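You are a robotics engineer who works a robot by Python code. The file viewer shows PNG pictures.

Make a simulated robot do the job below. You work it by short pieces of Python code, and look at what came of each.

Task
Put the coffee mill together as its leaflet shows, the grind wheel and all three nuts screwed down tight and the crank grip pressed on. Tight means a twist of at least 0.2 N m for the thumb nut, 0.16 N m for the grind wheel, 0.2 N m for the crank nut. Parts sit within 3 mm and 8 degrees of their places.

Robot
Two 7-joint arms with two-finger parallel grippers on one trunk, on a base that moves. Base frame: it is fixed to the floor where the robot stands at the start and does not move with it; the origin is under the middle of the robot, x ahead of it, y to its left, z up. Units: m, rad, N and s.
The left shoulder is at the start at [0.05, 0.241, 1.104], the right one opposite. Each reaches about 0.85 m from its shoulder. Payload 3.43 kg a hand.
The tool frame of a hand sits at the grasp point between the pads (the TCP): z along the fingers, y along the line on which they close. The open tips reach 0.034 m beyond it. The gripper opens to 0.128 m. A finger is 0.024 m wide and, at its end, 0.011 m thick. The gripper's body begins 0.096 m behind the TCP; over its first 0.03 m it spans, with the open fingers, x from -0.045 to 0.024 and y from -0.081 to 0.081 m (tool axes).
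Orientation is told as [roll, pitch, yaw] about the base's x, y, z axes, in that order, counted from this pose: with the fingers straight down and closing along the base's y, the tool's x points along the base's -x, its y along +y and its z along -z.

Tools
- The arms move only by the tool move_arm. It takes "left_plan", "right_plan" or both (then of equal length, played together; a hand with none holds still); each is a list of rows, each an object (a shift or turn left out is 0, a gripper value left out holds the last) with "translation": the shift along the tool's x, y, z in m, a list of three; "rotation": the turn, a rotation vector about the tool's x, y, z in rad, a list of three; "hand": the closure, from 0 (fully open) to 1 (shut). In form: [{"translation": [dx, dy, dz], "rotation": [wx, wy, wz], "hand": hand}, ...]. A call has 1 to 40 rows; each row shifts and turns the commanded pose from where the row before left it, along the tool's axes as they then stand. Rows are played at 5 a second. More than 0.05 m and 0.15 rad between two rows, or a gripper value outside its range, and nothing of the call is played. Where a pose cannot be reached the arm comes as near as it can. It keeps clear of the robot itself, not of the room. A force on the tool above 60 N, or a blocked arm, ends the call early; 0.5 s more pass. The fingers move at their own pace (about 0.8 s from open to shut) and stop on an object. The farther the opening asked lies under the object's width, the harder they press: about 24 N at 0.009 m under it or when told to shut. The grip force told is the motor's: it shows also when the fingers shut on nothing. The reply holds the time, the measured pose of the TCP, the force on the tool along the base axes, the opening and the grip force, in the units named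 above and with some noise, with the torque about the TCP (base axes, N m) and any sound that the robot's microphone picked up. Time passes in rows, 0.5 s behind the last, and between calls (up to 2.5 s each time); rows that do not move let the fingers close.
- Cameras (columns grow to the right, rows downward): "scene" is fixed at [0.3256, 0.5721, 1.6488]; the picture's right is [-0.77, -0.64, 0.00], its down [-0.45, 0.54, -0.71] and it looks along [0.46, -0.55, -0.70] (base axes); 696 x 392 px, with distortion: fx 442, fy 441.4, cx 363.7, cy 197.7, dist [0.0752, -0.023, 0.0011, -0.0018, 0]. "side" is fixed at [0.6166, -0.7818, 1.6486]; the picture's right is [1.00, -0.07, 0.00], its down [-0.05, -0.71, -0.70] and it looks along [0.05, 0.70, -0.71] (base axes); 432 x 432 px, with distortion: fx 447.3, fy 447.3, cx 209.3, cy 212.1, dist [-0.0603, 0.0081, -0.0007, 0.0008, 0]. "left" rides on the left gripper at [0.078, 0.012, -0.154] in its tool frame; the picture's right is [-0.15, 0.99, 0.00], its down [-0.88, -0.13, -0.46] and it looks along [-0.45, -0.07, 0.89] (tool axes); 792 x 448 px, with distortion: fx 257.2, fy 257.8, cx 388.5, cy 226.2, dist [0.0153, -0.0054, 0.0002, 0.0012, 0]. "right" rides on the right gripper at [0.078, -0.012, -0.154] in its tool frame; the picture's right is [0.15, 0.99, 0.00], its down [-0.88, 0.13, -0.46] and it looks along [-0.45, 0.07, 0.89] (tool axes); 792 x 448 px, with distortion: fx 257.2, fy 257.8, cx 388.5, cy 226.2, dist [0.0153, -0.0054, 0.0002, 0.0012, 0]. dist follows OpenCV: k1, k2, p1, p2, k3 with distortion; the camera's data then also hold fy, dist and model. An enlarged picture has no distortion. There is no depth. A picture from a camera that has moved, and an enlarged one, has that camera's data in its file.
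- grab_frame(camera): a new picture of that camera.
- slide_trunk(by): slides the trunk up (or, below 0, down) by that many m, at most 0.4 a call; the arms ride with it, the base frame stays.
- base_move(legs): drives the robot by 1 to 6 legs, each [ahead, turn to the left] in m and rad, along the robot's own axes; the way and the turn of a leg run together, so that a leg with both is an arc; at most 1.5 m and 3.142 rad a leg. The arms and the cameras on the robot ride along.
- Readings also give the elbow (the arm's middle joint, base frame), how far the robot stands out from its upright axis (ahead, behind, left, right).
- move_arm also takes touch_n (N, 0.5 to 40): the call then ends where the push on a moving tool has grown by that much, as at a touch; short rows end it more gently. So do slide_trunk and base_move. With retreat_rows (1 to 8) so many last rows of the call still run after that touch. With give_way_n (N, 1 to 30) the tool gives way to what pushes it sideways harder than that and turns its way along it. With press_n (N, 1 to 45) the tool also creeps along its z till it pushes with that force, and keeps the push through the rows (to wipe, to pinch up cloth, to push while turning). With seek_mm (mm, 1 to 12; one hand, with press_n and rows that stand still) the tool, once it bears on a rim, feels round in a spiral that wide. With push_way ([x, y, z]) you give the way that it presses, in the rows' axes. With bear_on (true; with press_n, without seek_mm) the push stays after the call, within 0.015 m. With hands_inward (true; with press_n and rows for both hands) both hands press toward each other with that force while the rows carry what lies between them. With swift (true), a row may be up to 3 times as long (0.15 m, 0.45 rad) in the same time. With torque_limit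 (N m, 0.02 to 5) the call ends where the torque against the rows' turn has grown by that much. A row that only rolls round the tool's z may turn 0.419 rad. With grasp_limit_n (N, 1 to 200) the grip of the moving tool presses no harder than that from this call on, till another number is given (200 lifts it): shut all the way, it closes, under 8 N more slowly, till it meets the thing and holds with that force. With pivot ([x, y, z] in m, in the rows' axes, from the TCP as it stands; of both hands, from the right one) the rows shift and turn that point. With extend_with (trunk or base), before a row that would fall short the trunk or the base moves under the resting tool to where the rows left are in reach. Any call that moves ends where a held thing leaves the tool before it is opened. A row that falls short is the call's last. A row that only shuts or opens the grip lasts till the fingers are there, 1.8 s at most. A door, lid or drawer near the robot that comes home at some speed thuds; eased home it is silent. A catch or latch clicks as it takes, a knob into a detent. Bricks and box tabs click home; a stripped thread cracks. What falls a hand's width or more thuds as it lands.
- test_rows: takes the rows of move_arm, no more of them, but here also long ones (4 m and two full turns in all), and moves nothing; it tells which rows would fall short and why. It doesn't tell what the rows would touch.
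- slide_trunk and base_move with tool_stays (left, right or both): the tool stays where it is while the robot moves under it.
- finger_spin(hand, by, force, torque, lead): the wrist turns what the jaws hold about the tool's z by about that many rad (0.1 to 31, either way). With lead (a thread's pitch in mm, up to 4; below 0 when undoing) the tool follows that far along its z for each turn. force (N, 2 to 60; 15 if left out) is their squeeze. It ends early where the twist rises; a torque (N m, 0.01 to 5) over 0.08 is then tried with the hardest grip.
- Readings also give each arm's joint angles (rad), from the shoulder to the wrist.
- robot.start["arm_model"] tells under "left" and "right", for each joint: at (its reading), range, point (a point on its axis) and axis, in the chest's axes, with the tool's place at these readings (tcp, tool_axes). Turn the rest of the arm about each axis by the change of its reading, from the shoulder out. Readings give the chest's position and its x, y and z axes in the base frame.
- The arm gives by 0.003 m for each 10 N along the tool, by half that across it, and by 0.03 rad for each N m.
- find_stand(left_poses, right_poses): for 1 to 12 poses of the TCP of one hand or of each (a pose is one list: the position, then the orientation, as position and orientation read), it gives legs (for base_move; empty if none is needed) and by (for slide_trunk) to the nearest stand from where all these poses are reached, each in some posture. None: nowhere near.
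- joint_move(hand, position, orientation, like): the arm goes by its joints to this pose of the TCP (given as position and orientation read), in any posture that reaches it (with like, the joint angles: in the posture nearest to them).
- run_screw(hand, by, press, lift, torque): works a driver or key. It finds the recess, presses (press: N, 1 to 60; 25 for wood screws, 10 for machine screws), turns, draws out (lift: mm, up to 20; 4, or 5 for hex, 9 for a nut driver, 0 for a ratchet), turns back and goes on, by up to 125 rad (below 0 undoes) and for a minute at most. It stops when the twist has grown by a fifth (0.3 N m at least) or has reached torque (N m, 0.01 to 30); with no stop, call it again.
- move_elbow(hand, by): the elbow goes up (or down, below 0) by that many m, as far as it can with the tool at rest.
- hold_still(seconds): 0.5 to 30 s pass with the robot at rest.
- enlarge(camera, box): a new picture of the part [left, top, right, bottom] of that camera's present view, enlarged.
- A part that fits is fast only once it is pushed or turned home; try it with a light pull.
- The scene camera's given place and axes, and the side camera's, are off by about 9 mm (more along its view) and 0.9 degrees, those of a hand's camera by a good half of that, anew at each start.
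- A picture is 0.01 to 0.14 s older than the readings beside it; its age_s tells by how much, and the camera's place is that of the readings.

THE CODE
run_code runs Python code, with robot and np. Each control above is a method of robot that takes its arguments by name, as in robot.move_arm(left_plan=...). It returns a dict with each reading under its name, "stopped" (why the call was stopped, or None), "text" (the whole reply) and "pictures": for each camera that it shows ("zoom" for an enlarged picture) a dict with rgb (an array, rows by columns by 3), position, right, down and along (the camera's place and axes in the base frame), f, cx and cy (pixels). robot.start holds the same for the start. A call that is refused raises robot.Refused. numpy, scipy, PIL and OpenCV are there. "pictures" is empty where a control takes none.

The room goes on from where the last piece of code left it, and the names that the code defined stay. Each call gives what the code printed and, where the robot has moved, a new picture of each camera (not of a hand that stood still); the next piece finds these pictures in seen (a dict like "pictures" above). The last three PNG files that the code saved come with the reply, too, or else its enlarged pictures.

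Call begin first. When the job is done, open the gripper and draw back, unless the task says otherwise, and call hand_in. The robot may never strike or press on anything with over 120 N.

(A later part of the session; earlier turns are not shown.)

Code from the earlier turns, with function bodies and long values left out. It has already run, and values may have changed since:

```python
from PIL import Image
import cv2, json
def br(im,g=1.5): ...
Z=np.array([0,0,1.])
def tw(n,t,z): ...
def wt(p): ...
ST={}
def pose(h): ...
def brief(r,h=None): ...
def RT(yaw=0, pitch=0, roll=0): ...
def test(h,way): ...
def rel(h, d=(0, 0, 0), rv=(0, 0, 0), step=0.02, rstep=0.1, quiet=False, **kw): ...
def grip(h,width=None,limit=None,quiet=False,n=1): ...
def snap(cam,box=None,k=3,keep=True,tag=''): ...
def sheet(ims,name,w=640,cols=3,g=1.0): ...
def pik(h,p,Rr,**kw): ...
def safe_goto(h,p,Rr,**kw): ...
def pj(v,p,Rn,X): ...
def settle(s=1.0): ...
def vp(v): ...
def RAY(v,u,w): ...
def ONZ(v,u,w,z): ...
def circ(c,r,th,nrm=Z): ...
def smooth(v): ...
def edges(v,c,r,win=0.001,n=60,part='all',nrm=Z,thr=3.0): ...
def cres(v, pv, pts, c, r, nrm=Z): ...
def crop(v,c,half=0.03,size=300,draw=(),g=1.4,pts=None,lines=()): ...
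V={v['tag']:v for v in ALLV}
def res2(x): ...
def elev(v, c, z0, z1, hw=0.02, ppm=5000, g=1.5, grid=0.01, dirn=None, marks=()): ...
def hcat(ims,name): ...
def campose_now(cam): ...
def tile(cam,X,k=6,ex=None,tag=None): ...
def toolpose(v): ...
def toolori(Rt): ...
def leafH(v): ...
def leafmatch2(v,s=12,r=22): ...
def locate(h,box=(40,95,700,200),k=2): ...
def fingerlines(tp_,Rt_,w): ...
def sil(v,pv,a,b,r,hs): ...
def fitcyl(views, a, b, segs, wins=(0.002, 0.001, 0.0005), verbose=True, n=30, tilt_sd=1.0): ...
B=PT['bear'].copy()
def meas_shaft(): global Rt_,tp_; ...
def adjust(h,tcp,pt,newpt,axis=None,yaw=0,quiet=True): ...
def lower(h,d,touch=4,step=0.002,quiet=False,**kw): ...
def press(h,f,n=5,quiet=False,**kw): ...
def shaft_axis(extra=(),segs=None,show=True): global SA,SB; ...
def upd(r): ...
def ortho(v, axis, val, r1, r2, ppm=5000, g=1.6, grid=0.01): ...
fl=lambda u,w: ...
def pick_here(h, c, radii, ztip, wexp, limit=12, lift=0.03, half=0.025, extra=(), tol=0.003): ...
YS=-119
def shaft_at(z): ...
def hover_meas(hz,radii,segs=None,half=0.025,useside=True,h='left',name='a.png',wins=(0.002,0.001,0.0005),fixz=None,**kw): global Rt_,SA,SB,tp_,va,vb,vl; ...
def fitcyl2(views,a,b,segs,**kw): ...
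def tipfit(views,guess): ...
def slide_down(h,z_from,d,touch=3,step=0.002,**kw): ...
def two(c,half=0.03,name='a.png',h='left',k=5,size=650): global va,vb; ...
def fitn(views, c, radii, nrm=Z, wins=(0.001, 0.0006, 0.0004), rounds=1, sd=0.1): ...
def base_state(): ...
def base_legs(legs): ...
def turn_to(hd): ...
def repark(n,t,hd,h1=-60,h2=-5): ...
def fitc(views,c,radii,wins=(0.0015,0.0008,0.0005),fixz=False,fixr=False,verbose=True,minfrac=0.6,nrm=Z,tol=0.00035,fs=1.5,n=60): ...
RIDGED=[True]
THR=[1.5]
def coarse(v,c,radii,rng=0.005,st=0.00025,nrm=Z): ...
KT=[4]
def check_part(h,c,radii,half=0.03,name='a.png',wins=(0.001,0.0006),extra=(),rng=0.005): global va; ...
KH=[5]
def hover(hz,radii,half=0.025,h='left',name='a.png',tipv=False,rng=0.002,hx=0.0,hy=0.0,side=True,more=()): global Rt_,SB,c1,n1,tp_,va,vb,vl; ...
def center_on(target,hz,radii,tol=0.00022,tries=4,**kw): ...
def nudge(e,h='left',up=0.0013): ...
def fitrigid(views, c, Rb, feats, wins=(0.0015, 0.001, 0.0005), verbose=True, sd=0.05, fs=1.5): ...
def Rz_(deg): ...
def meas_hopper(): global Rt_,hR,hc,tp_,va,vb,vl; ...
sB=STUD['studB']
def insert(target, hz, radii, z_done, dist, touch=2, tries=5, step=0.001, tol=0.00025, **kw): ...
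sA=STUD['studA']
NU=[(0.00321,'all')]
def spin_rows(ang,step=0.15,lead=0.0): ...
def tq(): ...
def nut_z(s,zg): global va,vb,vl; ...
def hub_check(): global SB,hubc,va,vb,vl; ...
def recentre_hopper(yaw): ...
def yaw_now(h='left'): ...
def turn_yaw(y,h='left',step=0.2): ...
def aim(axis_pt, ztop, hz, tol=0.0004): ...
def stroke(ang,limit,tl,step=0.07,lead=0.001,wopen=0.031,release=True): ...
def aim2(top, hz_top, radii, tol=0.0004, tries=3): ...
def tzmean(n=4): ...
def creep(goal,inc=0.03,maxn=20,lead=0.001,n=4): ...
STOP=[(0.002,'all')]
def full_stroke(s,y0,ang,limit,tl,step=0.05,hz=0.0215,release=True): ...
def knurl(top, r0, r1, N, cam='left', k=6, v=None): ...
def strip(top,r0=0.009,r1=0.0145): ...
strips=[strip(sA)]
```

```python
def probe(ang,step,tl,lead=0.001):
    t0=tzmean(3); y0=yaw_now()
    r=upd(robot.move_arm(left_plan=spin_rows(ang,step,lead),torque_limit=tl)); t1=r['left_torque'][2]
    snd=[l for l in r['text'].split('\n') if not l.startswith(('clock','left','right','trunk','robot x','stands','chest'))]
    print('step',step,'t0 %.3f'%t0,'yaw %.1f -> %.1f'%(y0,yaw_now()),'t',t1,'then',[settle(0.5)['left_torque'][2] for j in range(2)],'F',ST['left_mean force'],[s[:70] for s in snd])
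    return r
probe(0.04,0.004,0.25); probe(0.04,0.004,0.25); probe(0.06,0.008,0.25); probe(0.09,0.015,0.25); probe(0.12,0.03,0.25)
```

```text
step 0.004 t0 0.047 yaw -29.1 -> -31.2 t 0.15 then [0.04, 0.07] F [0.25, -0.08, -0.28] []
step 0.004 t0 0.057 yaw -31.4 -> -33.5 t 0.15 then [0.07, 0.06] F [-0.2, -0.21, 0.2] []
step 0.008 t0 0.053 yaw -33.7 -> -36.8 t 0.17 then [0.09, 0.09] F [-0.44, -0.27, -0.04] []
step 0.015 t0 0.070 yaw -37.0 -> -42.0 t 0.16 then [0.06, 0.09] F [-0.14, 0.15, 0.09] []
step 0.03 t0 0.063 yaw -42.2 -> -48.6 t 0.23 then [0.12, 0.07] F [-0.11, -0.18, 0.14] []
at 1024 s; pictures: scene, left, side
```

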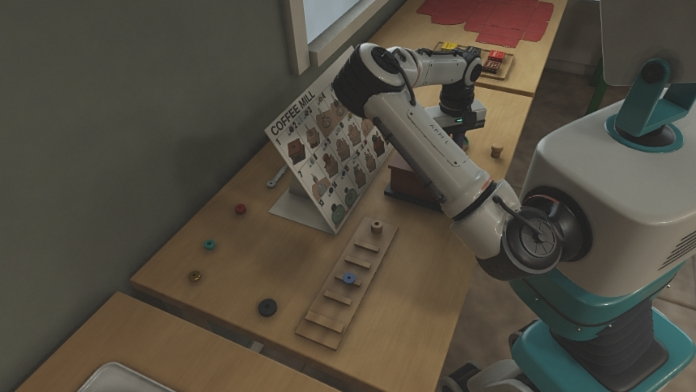

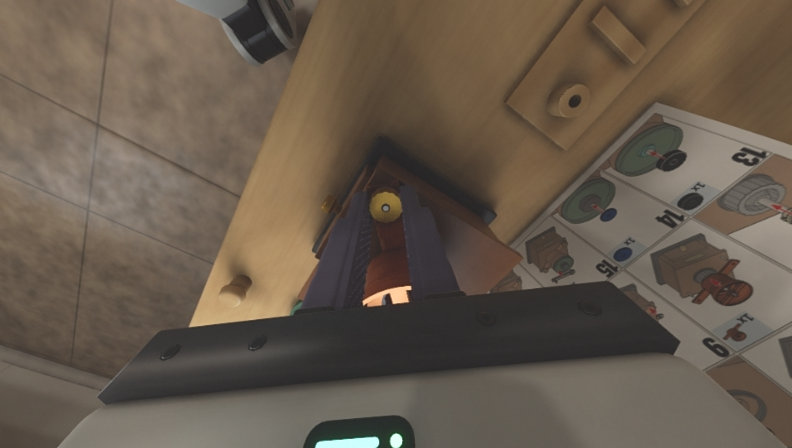

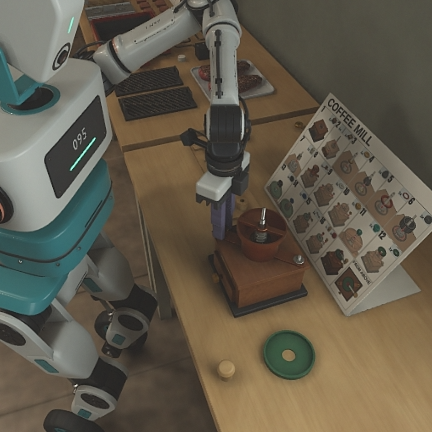

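```python
grip('left',0.032,n=1,quiet=True)
rel('left',(0,0,0.12),step=0.015,quiet=True)
safe_goto('left',np.r_[B[:2],1.11],RT(YS),hand=0.4); settle(0.9)
hub_check()
```

```text
left ntz [ 0.684  -0.3873  1.1095] ori [  -0.2   -0.2 -119.1] F [-0.2, -0.5, 0.0] w 0.077 g 0.1 q [ 2.07  0.22 -1.74  1.27  2.06 -1.67 -0.44]
  >> left joints allow a turn about the tool's z of: [2.618, -3.84]
[ 0.6831 -0.3876  1.0085] r [ 8.12 46.95] good 4 / 4 [0.91 0.88 1.   0.94]
[ 0.683  -0.3877  1.0587] r [1.95] good 2 / 2 [0.5  0.87]
tip shift [-0.0852 -0.0394 -0.0871] hub off axis [ 0.006  -0.1581  0.    ]
at 1032 s; pictures: scene, left, side, a.png
```

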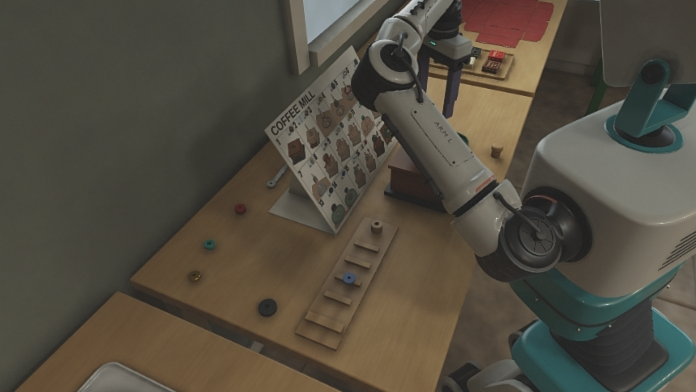

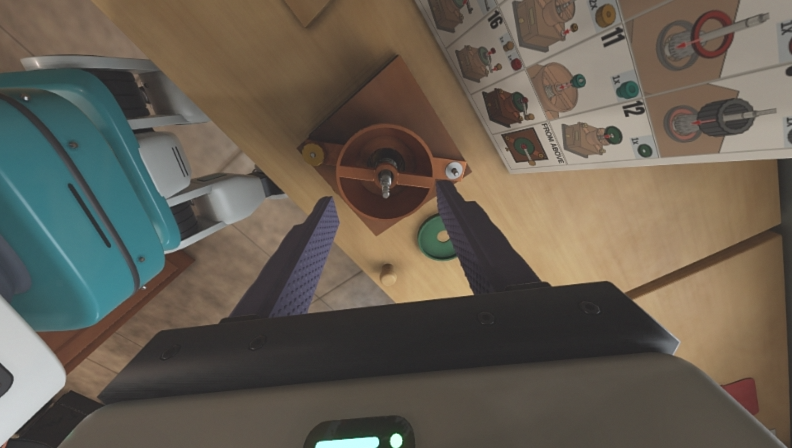

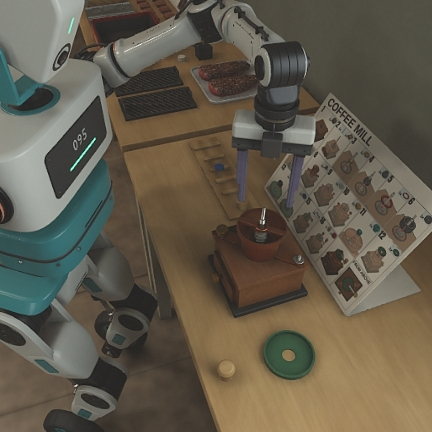

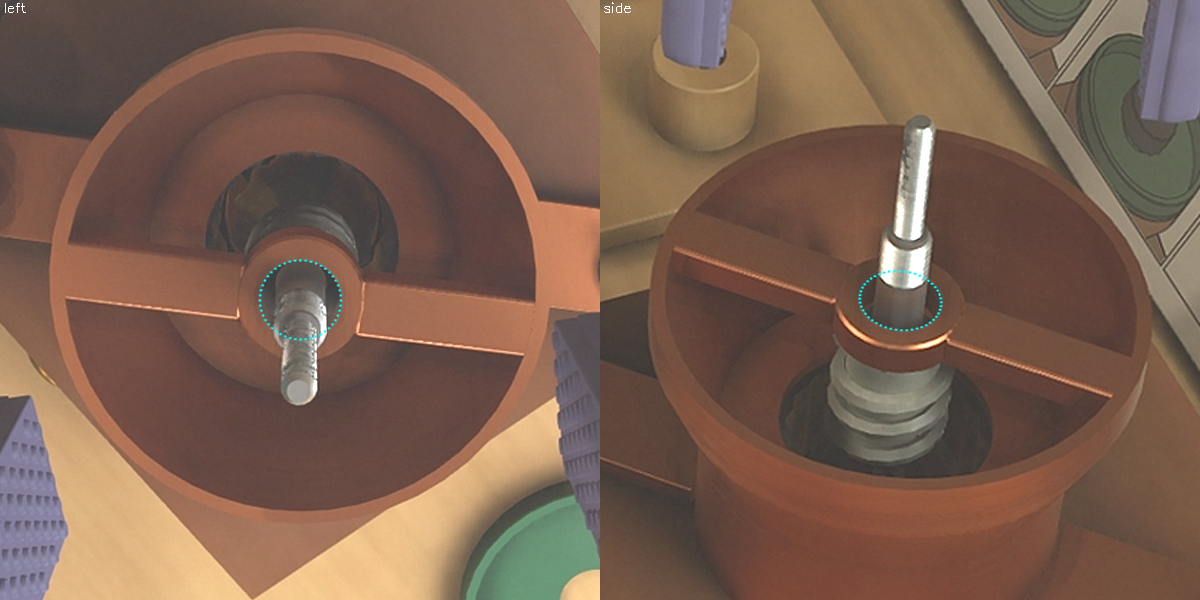

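```python
safe_goto('left',tw(0.70,-0.22,1.17),RT(-60),hand=0.62)
turn_to(-65); brief(ST,'left')
N2=tw(1.042,0.105,0.854)
for y in (-60,-30,0,30):
    print(y,test('left',[(tw(0.74,-0.25,1.17),RT(y)),(tw(0.80,0.05,1.12),RT(y)),(N2+Z*0.09,RT(y)),(N2+Z*0.023,RT(y))])['text'][:200])
```

```text
left ntz [ 0.6999 -0.2198  1.1706] ori [  0.1  -0.2 -59.8] F [-0.2, 0.6, 0.1] w 0.0486 g 0.1 q [ 2.39  0.68 -1.86  1.7   2.21 -1.74  0.54]
  >> left joints allow a turn about the tool's z of: [3.665, -2.793]
base [  0.261  -0.139 -65.025] None [0.455, 0.28, 0.49, 0.676]
left ntz [ 0.6005 -0.4316  1.1695] ori [  0.1  -0.1 -90.3] F [0.11, 0.05, -0.16] w 0.0486 g 0.0 q [ 2.39  0.68 -1.86  1.7   2.21 -1.74  0.54]
-60 left hand would fall short: row 3, 4, 5, 6, 7, 8, 9, 10, 11, 12 (row 3: joint 1, 6 at its end (1 is at the shoulder); short by 0.008 m and 0.017 rad; another posture of the arm reaches the last pose; 
-30 left hand would fall short: row 4, 5, 6, 7, 8, 9, 10, 11, 12, 13 (row 4: joint 1, 6 at its end (1 is at the shoulder); short by 0.009 m and 0.035 rad; another posture of the arm reaches the last pose;
0 left hand would fall short: row 6, 7, 8, 9, 10, 11, 12, 13, 14, 15 (row 6: joint 1, 6 at its end (1 is at the shoulder); short by 0.009 m and 0.052 rad; another posture of the arm reaches the last pos
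30 left hand would fall short: row 7, 8, 9, 10, 11, 12, 13, 14, 15, 16 (row 7: joint 1, 6 at its end (1 is at the shoulder); short by 0.009 m and 0.07 rad; another posture of the arm reaches the last pos
at 1036 s; pictures: scene, right, left, side
```

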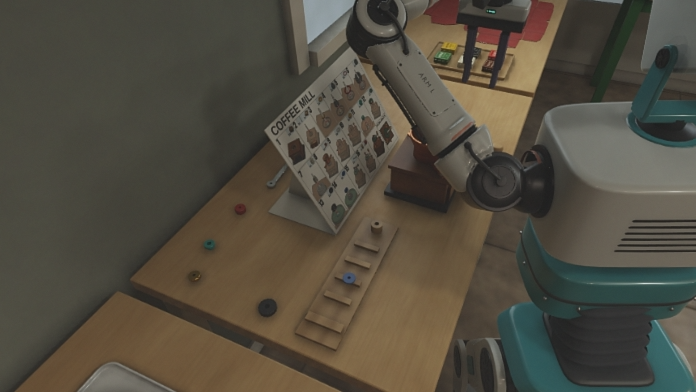

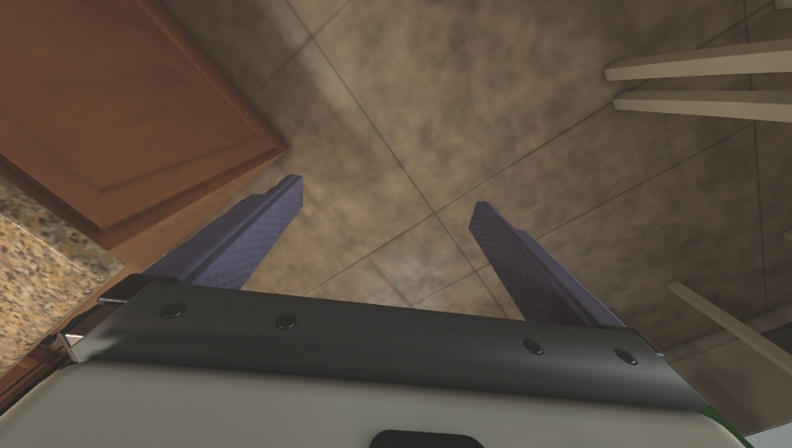

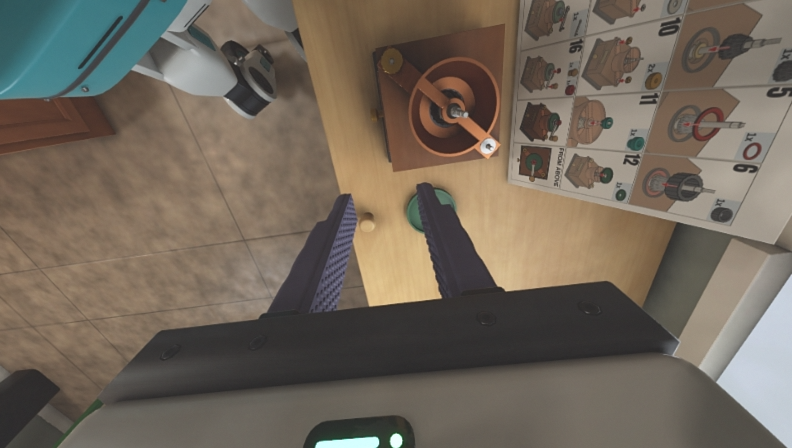

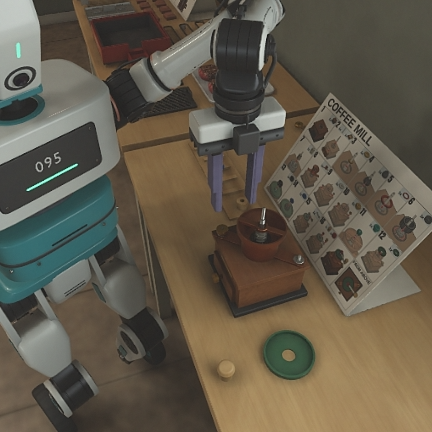

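```python
print([j['range'] for j in robot.start['arm_model']['left']['joints']] if 'joints' in robot.start['arm_model']['left'] else robot.start['arm_model']['left'])
for y in (-60,0):
    print(y); pik('left',N2+Z*0.023,RT(y))
print(test('left',[(tw(0.74,-0.25,1.17),RT(-60)),(tw(0.80,0.05,1.12),RT(-60)),(N2+Z*0.09,RT(-60))])['text'])
```

```text
{'at': [-0.17034, 2.41519, 0.70703, 1.74603, -0.66392, 1.73433, -2.49617], 'range': [[-1.15192, 2.96706], [-0.40143, 2.56563], [-2.56563, 2.56563], [0.03491, 2.51327], [-2.86234, 2.86234], [-2.00713, 2.00713], [-3.00197, 3.00197]], 'point': [[0.05, 0.1768, 0.0], [0.05, 0.2412, 0.0], [0.0618, 0.3029, 0.0685], [0.1057, 0.4373, 0.2343], [0.1867, 0.3917, 0.2655], [0.3474, 0.2705, 0.2988], [0.3474, 0.2705, 0.2438]], 'axis': [[0.0, -1.0, 0.0], [0.9855, 0.0, -0.1695], [-0.1267, -0.6642, -0.7367], [0.5546, 0.5684, -0.6078], [-0.7877, 0.594, -0.1633], [0.602, 0.7985, 0.0003], [-0.0005, 0.0001, 1.0]], 'slides': [False, False, False, False, False, False, False], 'tcp': [0.3475, 0.2705, 0.0628], 'tool_axes': [[-1.0, 0.0006, -0.0005], [0.0006, 1.0, -0.0001], [0.0005, -0.0001, -1.0]]}
-60
  m0.65 [ 1.41  1.85 -1.76  0.81  1.85 -1.36 -0.99] elbow [0.75 0.1  1.17] wrist [1.04 0.1  1.11]
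0
  m0.66 [ 1.38  1.85 -1.75  0.81  1.87 -1.35  0.05] elbow [0.75 0.1  1.17] wrist [1.04 0.1  1.11]
  m0.57 [ 1.69  1.87 -1.83  0.81  1.65 -1.44  0.07] elbow [0.74 0.11 1.15] wrist [1.04 0.1  1.11]
left hand would fall short: row 3, 4, 5, 6, 7, 8, 9, 10, 11 (row 3: joint 1, 6 at its end (1 is at the shoulder); short by 0.008 m and 0.017 rad; another posture of the arm reaches the last pose; with extend_with the robot looks for a place from which the rows are in reach)
at 1036 s; pictures: scene, side
```

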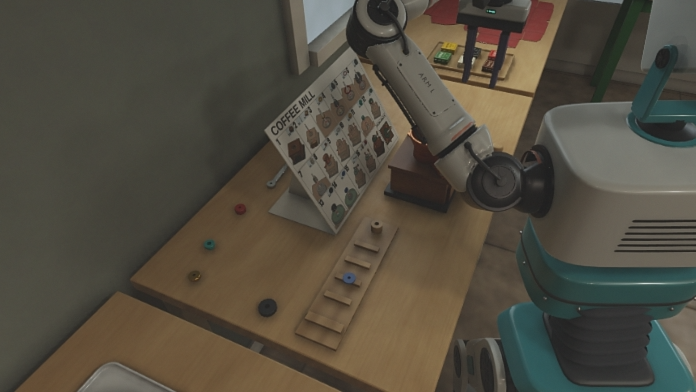

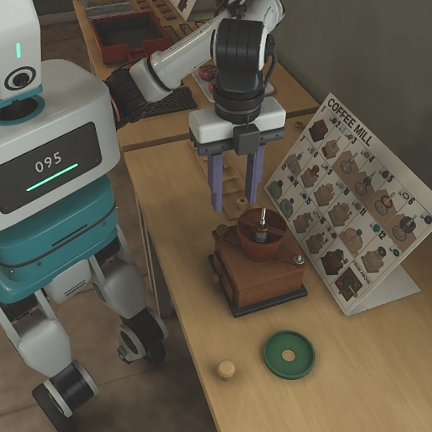

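```python
for y in (-60,-30,0):
    way=[(tw(0.66,-0.40,1.125),RT(-80)),(tw(0.76,-0.25,1.105),RT(-60)),(tw(0.79,-0.10,1.05),RT(y)),(tw(0.84,0.06,1.02),RT(y)),(N2+Z*0.09,RT(y)),(N2+Z*0.023,RT(y))]
    print(y,test('left',way)['text'][:300])
```

```text
-60 left hand would fall short: row 6, 7, 8, 9, 10, 11, 12, 13, 14, 15 (row 6: joint 1, 6 at its end (1 is at the shoulder); short by 0.048 m and 0.0 rad; another posture of the arm reaches the last pose; with extend_with the robot looks for a place from which the rows are in reach)
-30 left hand would fall short: row 6, 7, 8, 9, 10, 11, 12, 13, 14, 15 (row 6: joint 1, 6 at its end (1 is at the shoulder); short by 0.048 m and 0.157 rad; another posture of the arm reaches the last pose; with extend_with the robot looks for a place from which the rows are in reach)
0 left hand would fall short: row 6, 7, 8, 9, 10, 11, 12, 13, 14, 15, 16 (row 6: joint 1, 6 at its end (1 is at the shoulder); short by 0.035 m and 0.227 rad; another posture of the arm reaches the last pose; with extend_with the robot looks for a place from which the rows are in reach)
at 1036 s; pictures: scene, side
```

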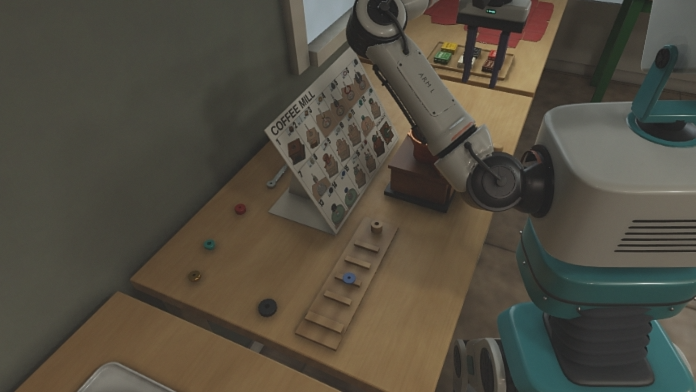

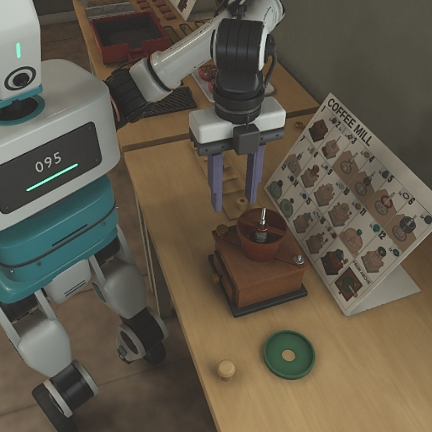

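```python
print(wt(np.array(ST['left_elbow'])))
r=upd(robot.move_elbow(hand='left',by=-0.08)); brief(r,'left'); print(wt(np.array(ST['left_elbow'])))
for y in (-60,0):
    way=[(tw(0.66,-0.40,1.125),RT(-80)),(tw(0.76,-0.25,1.105),RT(-60)),(tw(0.79,-0.10,1.05),RT(y)),(tw(0.84,0.06,1.02),RT(y)),(N2+Z*0.09,RT(y)),(N2+Z*0.023,RT(y))]
    print(y,test('left',way)['text'][:300])
```

```text
[ 0.7364 -0.1693  1.344 ]
left ntz [ 0.6006 -0.4318  1.1694] ori [  0.   -0.1 -90.3] F [-0.1, 0.0, 0.3] w 0.0486 g 0.0 q [ 2.02  0.7  -1.38  1.7   2.01 -1.98  0.69]
[ 0.7623 -0.2106  1.2786]
-60 left hand would fall short: row 6, 7, 8, 9, 10, 11, 12, 13, 14, 15 (row 6: joint 1, 6 at its end (1 is at the shoulder); short by 0.049 m and 0.0 rad; another posture of the arm reaches the last pose; with extend_with the robot looks for a place from which the rows are in reach)
0 left hand would fall short: row 6, 7, 8, 9, 10, 11, 12, 13, 14, 15, 16 (row 6: joint 1, 6 at its end (1 is at the shoulder); short by 0.035 m and 0.227 rad; another posture of the arm reaches the last pose; with extend_with the robot looks for a place from which the rows are in reach)
at 1037 s; pictures: scene, side
```

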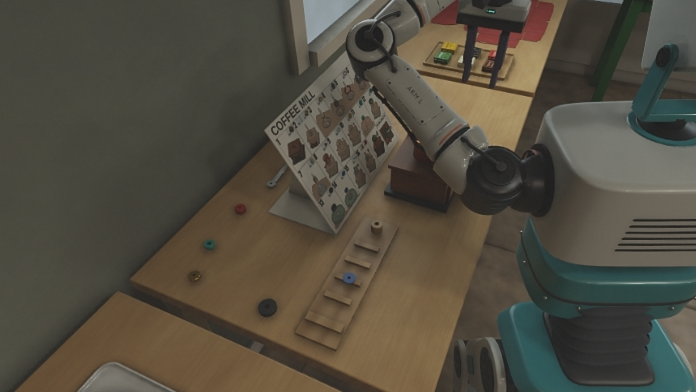

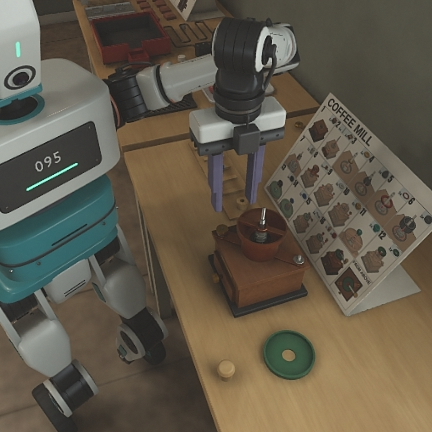

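```python
r=upd(robot.move_elbow(hand='left',by=0.04))
turn_to(-35); brief(ST,'left')
way=[(tw(0.78,-0.10,1.10),RT(-50)),(tw(0.85,0.06,1.03),RT(-40)),(tw(0.95,0.10,0.98),RT(-40))]
print(test('left',way)['text'][:300])
print(test('left',way+[(N2+Z*0.09,RT(-40)),(N2+Z*0.023,RT(-40))])['text'][:400])
```

```text
base [  0.262  -0.14  -35.289] None [0.454, 0.28, 0.49, 0.676]
left ntz [ 0.6981 -0.2229  1.1707] ori [ -0.1  -0.1 -60.3] F [0.11, 0.05, -0.16] w 0.0486 g 0.0 q [ 2.25  0.7  -1.67  1.7   2.13 -1.83  0.6 ]
every row is in reach
every row is in reach
at 1040 s; pictures: scene, right, left, side
```

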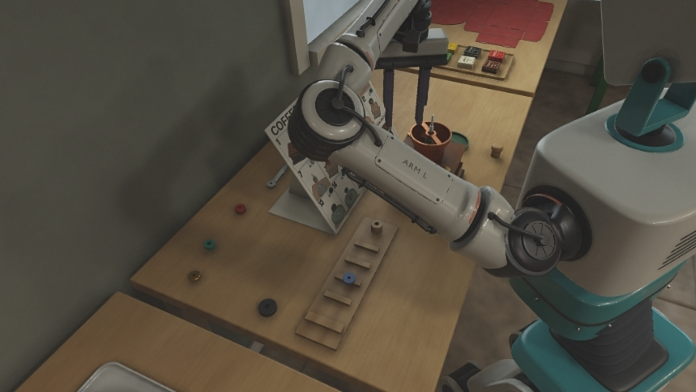

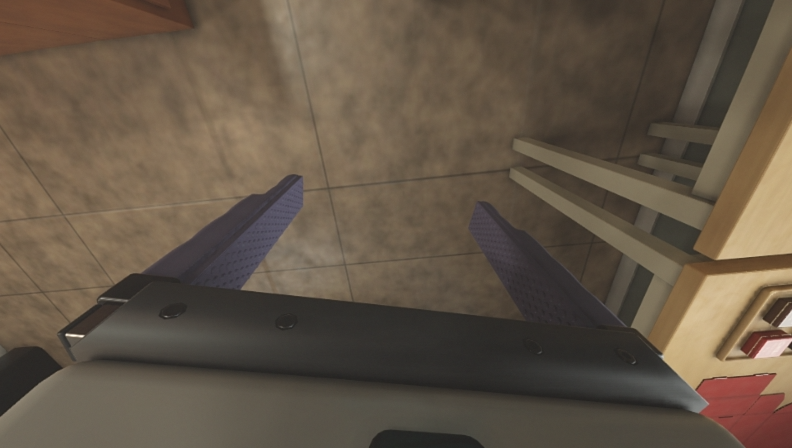

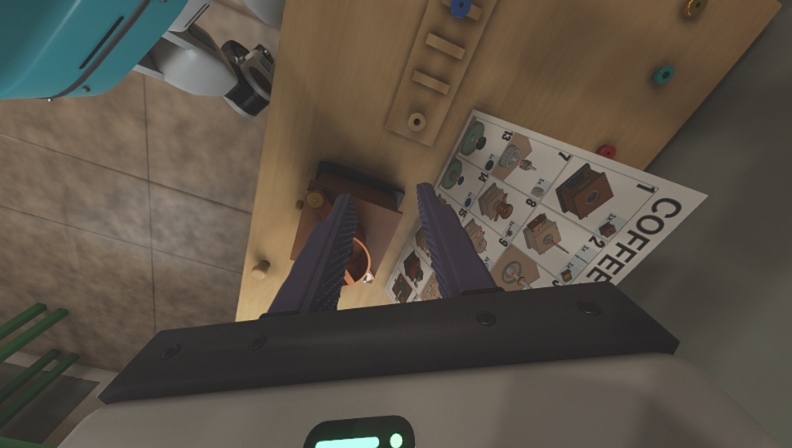

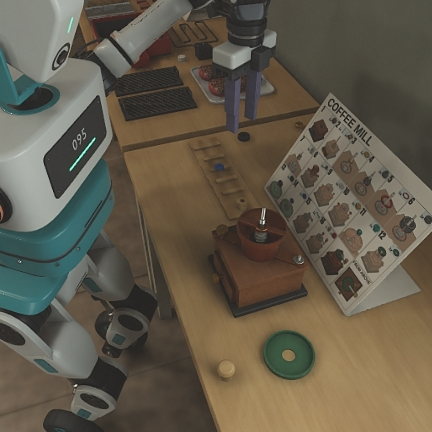

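```python
def turn_under(hd):
    r=upd(robot.base_move(legs=[[0.0,float(np.radians(hd-base_state()[2]))]],tool_stays='left')); print('base',np.round(base_state(),3),r['stopped'],r['stands out']); brief(r,'left'); return r
safe_goto('left',way[-1][0],way[-1][1],via=way[:-1],hand=1-0.045/0.128)
turn_under(-52)
safe_goto('left',N2+Z*0.08,RT(-40)); settle(0.9)
print(KT,KH,THR,RIDGED)
ok,dw,d=check_part('left',N2,NU,half=0.025,extra=('side','scene'))
```

```text
left ntz [0.9507 0.1004 0.9789] ori [ -0.1  -0.1 -39.9] F [0.8, -0.9, 0.3] w 0.0451 g 0.1 q [ 1.92  1.36 -1.85  1.25  1.62 -1.65 -0.2 ]
  >> left joints allow a turn about the tool's z of: [2.793, -3.142]
base [  0.263  -0.144 -51.905] None [0.283, 0.28, 0.762, 0.676]
left ntz [0.9522 0.0992 0.9791] ori [  0.2  -0.2 -39.9] F [-0.6, 0.1, -0.6] w 0.0451 g 0.2 q [ 2.08  1.86 -1.7   1.4   1.36 -1.89 -0.27]
left ntz [1.0407 0.1063 0.9333] ori [ -0.1   0.1 -40. ] F [0.4, -0.5, -0.7] w 0.0451 g 0.1 q [ 1.94  1.54 -1.92  0.79  1.57 -1.6  -0.54]
  >> left joints allow a turn about the tool's z of: [2.443, -3.491]
[5] [6] [2.5] [False]
[1.0427 0.1053 0.854 ] r [3.21] good 1 / 1 [0.93]
   part in tool (mm) [-0.67  0.3  78.98]
at 1051 s; pictures: scene, right, left, side, a.png
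```

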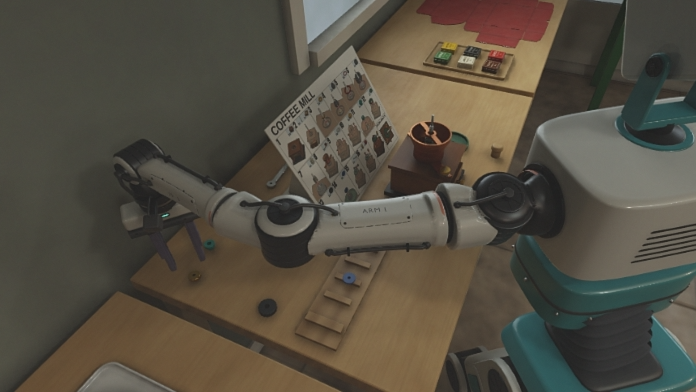

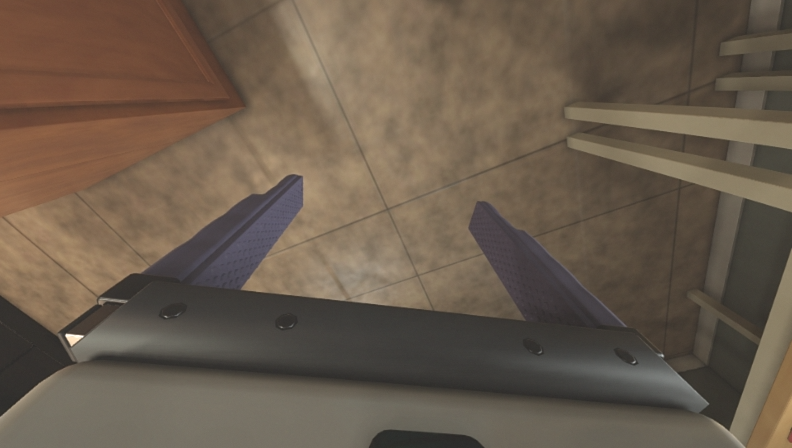

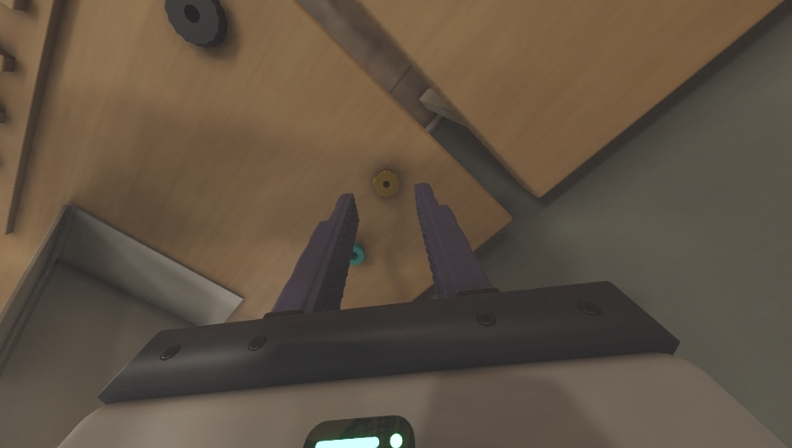

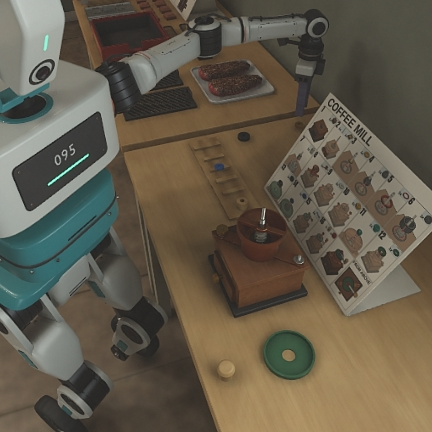

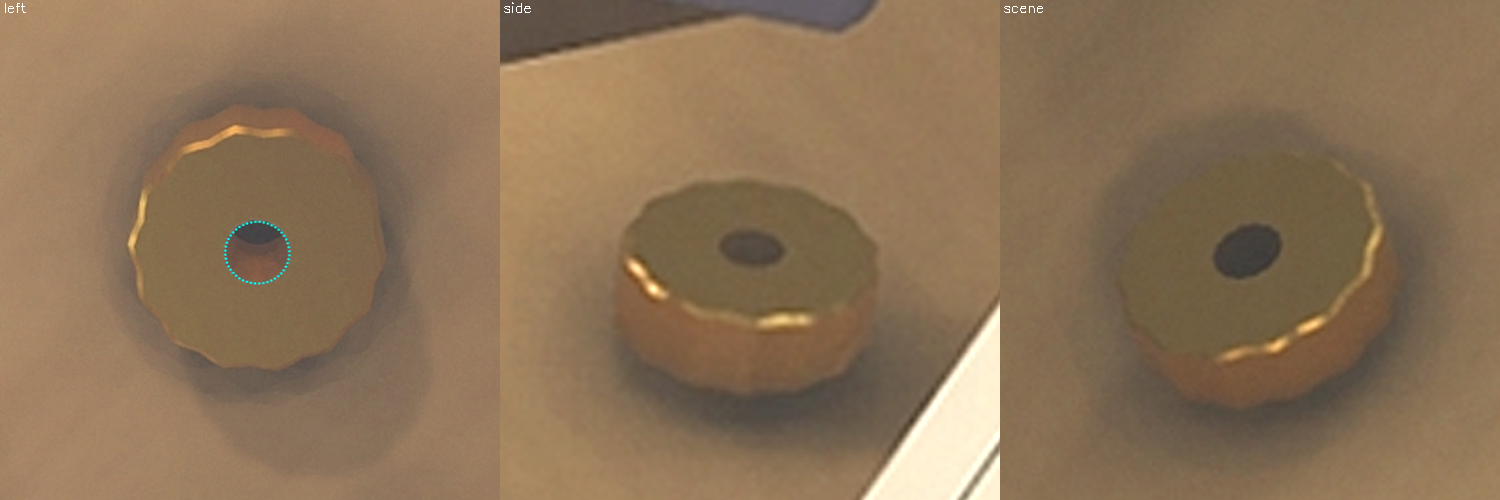

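```python
V['n2a']=snap('left',tag='n2a')
hzN=pick_here('left',tw(1.0427,0.1053,0.854),NU,0.8445,0.024,limit=12,lift=0.04,extra=('side',)); print(hzN)
```

```text
[1.0427 0.1052 0.854 ] r [3.21] good 1 / 1 [1.]
   part in tool (mm) [-0.67  0.28 78.98]
[1.0433 0.106  0.854 ] r [3.21] good 1 / 1 [1.]
   part in tool (mm) [-0.14  0.41 24.47]
left ntz [1.0425 0.1037 0.878 ] ori [  0.1   0.1 -40. ] F [0.07, 0.12, 0.01] w 0.0239 g 11.6 q [ 1.77  1.52 -2.    0.78  1.74 -1.41 -0.55]
  >> left joints allow a turn about the tool's z of: [2.443, -3.491]
left ntz [1.0418 0.1063 0.9179] ori [  0.1   0.1 -40. ] F [0.06, -0.14, -0.52] w 0.0239 g 11.7 q [ 1.86  1.54 -1.9   0.79  1.61 -1.55 -0.54]
[1.0419 0.106  0.8934] r [3.21] good 1 / 1 [0.78]
   part in tool (mm) [-0.32  0.17 24.76]
0.024474797377511927
at 1061 s; pictures: scene, left, side, a.png
```

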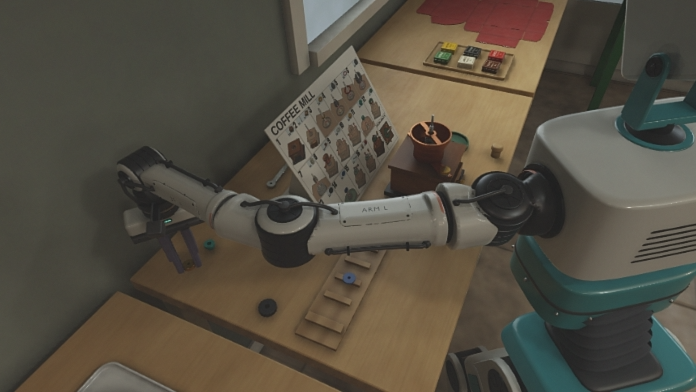

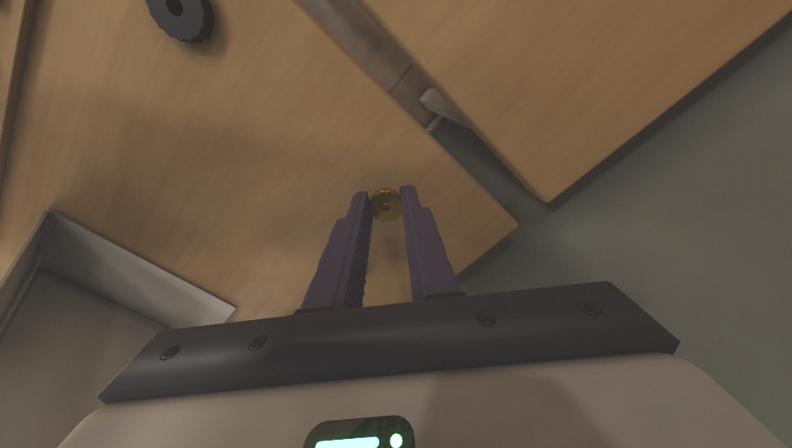

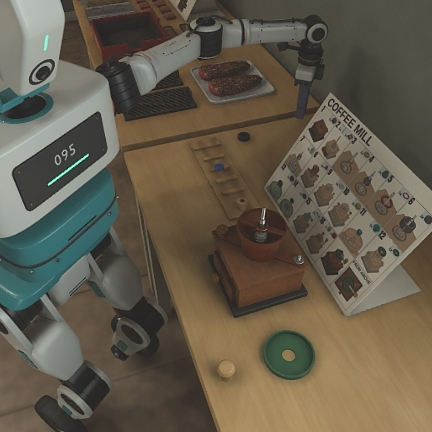

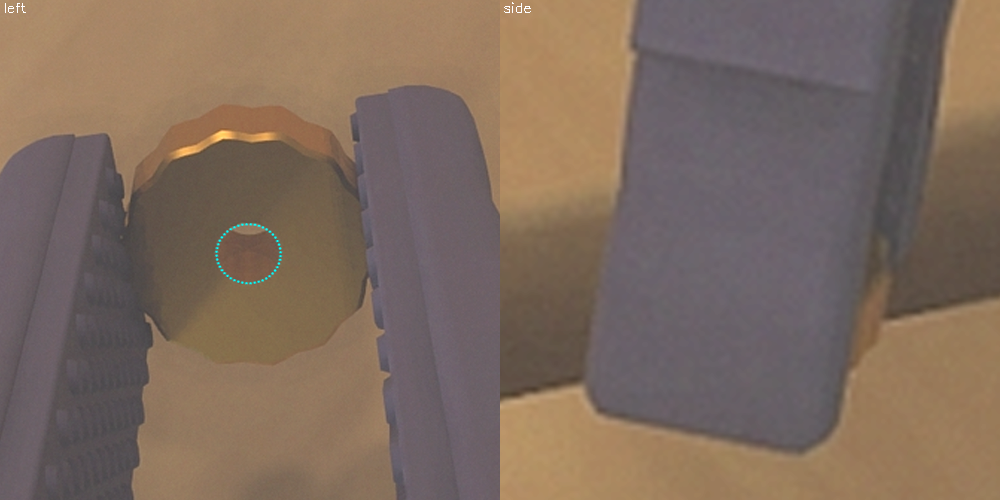

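```python
safe_goto('left',tw(0.95,0.10,0.98),RT(-40),via=[(tw(1.03,0.105,0.97),RT(-40))]); settle(0.9)
V['n2b']=snap('left',box=[60,0,700,290],k=4,tag='n2b')
turn_under(-35)
safe_goto('left',np.r_[sB[:2],1.11],RT(YS),via=[(tw(0.84,0.04,1.06),RT(-50)),(tw(0.76,-0.12,1.12),RT(-70)),(tw(0.73,-0.30,1.125),RT(-100))]); settle(0.9)
vl=locate('left'); print(vl['n'])
va=tile('left',sB,6,vl['ex']); vb=tile('side',sB,6)
s_,_,_=fitc([va,vb],sB,STOP,wins=(0.001,0.0006,0.0004),minfrac=0.4,fixr=True); print(wt(sB))
sheet([crop(u,sB,0.025,600,draw=[(s_,0.002)],g=1.8) for u in (va,vb)],'a.png',w=600)
```

```text
left ntz [0.9496 0.0993 0.982 ] ori [ -0.2   0.1 -39.9] F [0.8, 0.2, 0.4] w 0.0239 g 12.0 q [ 2.09  1.85 -1.69  1.4   1.36 -1.92 -0.27]
  >> left joints allow a turn about the tool's z of: [2.618, -3.316]
base [  0.258  -0.143 -35.117] None [0.473, 0.28, 0.661, 0.676]
left ntz [0.9509 0.0971 0.9795] ori [ -0.2  -0.1 -40.3] F [0.2, -0.4, 0.1] w 0.0239 g 11.4 q [ 1.96  1.35 -1.88  1.24  1.63 -1.66 -0.21]
left ntz [ 0.7431 -0.4497  1.1104] ori [   0.4   -0.1 -118.9] F [0.4, 0.1, -1.5] w 0.0239 g 11.7 q [ 1.93 -0.05 -1.61  0.64  1.83 -1.81 -0.74]
  >> left joints allow a turn about the tool's z of: [2.269, -3.84]
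38
[ 0.7432 -0.4477  0.962 ] r [2.] good 2 / 2 [0.78 0.9 ]
[ 0.7431 -0.4473  0.9619]
at 1077 s; pictures: scene, right, left, side, a.png
```

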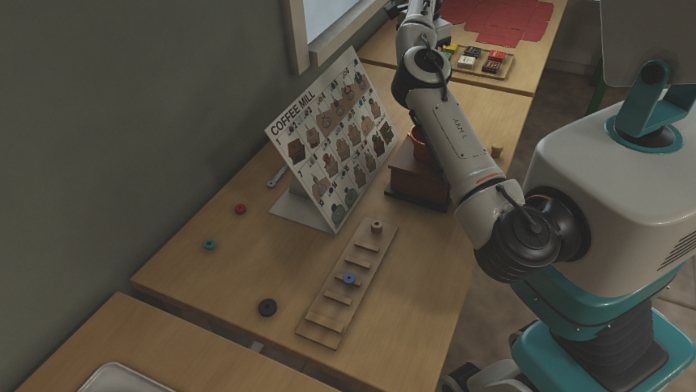

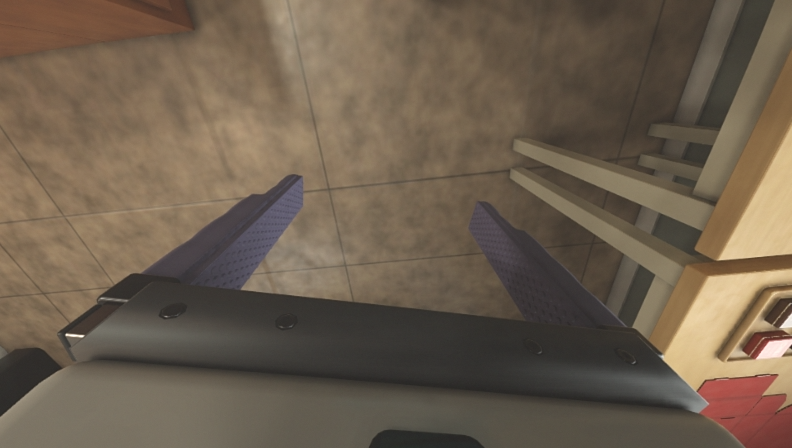

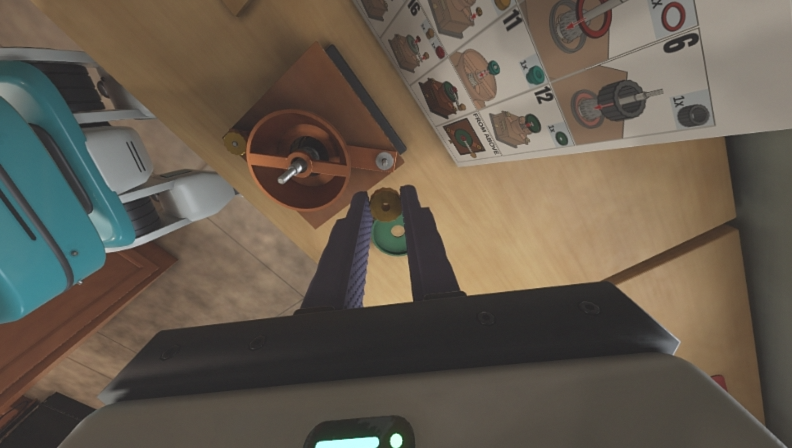

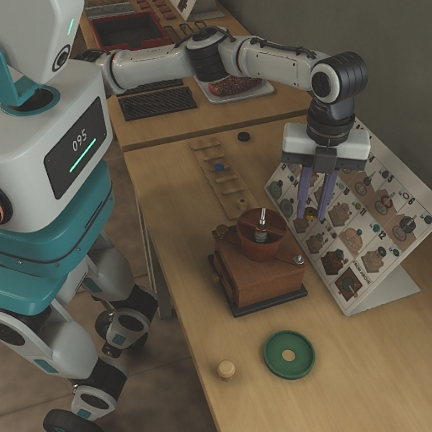

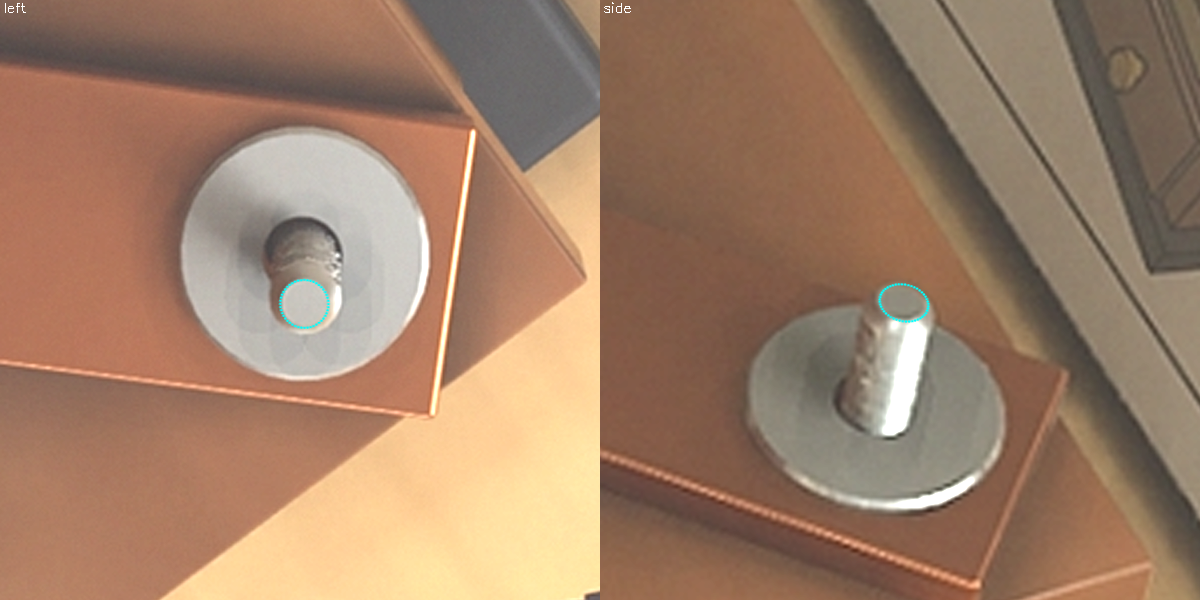

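```python
sB=s_.copy()
e=wt(np.r_[sB[:2],0]-np.r_[toolpose(vl)[0][:2],0]); print(e)
rel('left',(e[0],e[1],-0.05),quiet=True)
lower('left',pose('left')[0][2]-(0.981+hzN),touch=3,step=0.005,quiet=True); settle(0.8)
center_on(sB,hzN,NU,more=[(sB,0.002)])
```

```text
[-0.0008  0.0013  0.    ]
   went down 53.2 of 54.0 mm
n 38 tcp [ 0.7429 -0.4476  1.0069] [  -0.12    0.26 -118.95]
[ 0.7429 -0.4478  0.9824] r [3.21] good 1 / 1 [0.92]
   in tool, z assumed [-0.33  0.17 24.47]
[ 0.7429 -0.4476  0.9829] r [3.21] good 2 / 2 [0.97 1.  ]
   in tool, two views [-0.09  0.08 23.94]
err [  0.27  -0.15 -20.94]
n 39 tcp [ 0.7438 -0.4471  1.0065] [  -0.12    0.24 -118.97]
[ 0.7438 -0.4473  0.9821] r [3.21] good 1 / 1 [0.92]
   in tool, z assumed [-0.29  0.14 24.47]
[ 0.7438 -0.4471  0.9825] r [3.21] good 2 / 2 [0.93 1.  ]
   in tool, two views [-0.08  0.09 24.02]
err [ -0.61  -0.65 -20.5 ]
n 38 tcp [ 0.7431 -0.4481  1.0075] [  -0.15    0.25 -118.97]
[ 0.7431 -0.4483  0.983 ] r [3.21] good 1 / 1 [0.95]
   in tool, z assumed [-0.27  0.19 24.47]
[ 0.7431 -0.4481  0.9834] r [3.21] good 2 / 2 [0.95 1.  ]
   in tool, two views [-0.07  0.07 24.04]
err [  0.11   0.38 -21.43]
n 38 tcp [ 0.7431 -0.4481  1.0063] [  -0.1     0.22 -118.94]
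[ 0.7431 -0.4484  0.9819] r [3.21] good 1 / 1 [0.93]
   in tool, z assumed [-0.33  0.16 24.47]
[ 0.7431 -0.4481  0.9824] r [3.21] good 2 / 2 [0.95 1.  ]
   in tool, two views [-0.08  0.08 23.97]
err [  0.12   0.4  -20.36]
at 1089 s; pictures: scene, left, side, a.png
```

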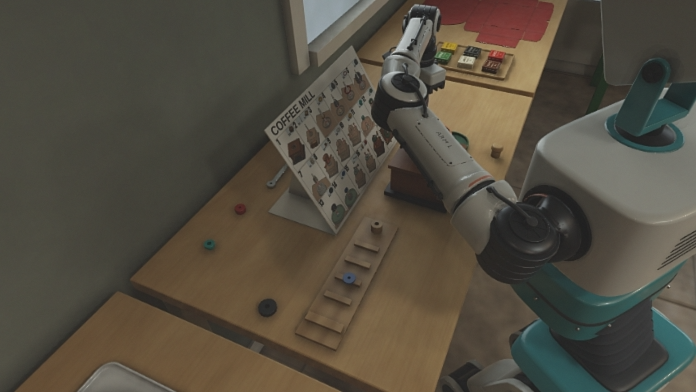

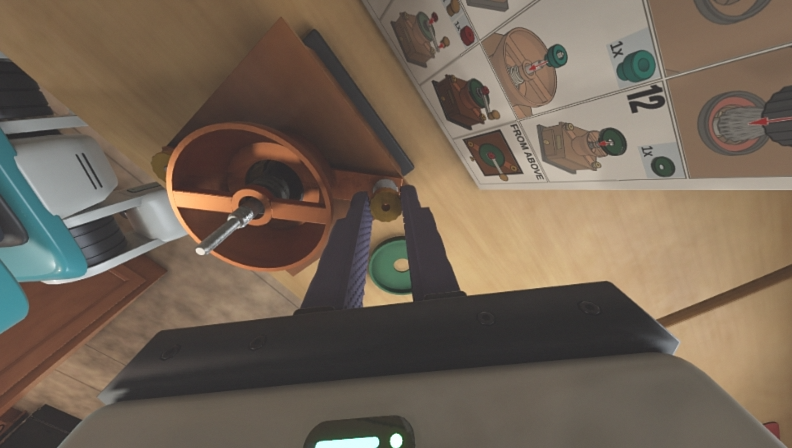

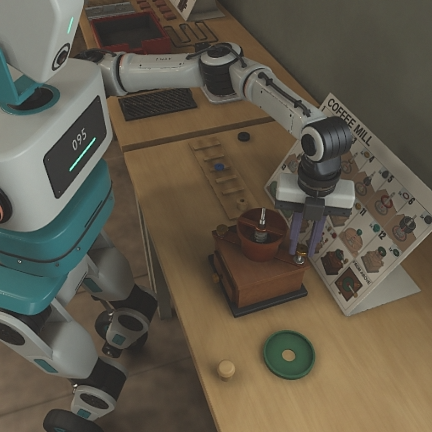

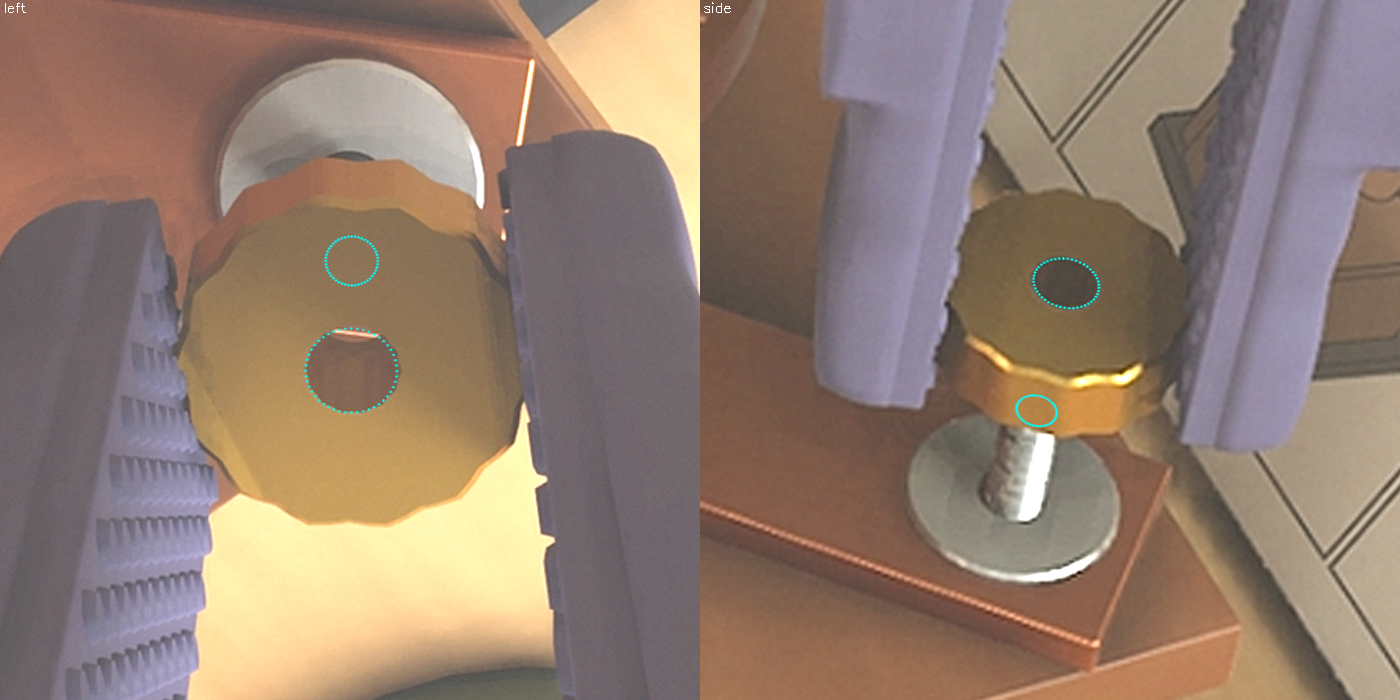

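```python
hzN=0.024
r=lower('left',0.022,touch=2.5,step=0.001); settle(0.8)
hover(hzN,NU,more=[(sB,0.002)])
```

```text
left ntz [ 0.7428 -0.4477  0.9887] ori [  -0.2    0.2 -118.9] F [0.3, 0.5, -0.7] w 0.0239 g 11.7 q [ 1.75  0.06 -1.7   0.91  1.78 -1.59 -0.62]
STOPPED: stopped in row 20 (left hand): the force on the tool changed by as much as was asked; the commanded pose now lies on the row's line, as far along as the tool got
  >> left joints allow a turn about the tool's z of: [2.269, -3.665] | stopped in row 20 (left hand): the force on the tool changed by as much as was asked; the commanded pose now lies on the row's line, as far along as the tool got
   went down 17.5 of 22.0 mm
n 37 tcp [ 0.7431 -0.4475  0.9877] [  -0.14    0.21 -118.98]
[ 0.7433 -0.4475  0.9637] r [3.21] good 1 / 1 [0.82]
   in tool, z assumed [-0.04  0.21 24.  ]
[ 0.7431 -0.4475  0.9635] r [3.21] good 2 / 2 [0.85 1.  ]
   in tool, two views [-0.1   0.06 24.19]
at 1095 s; pictures: scene, left, side, a.png
```

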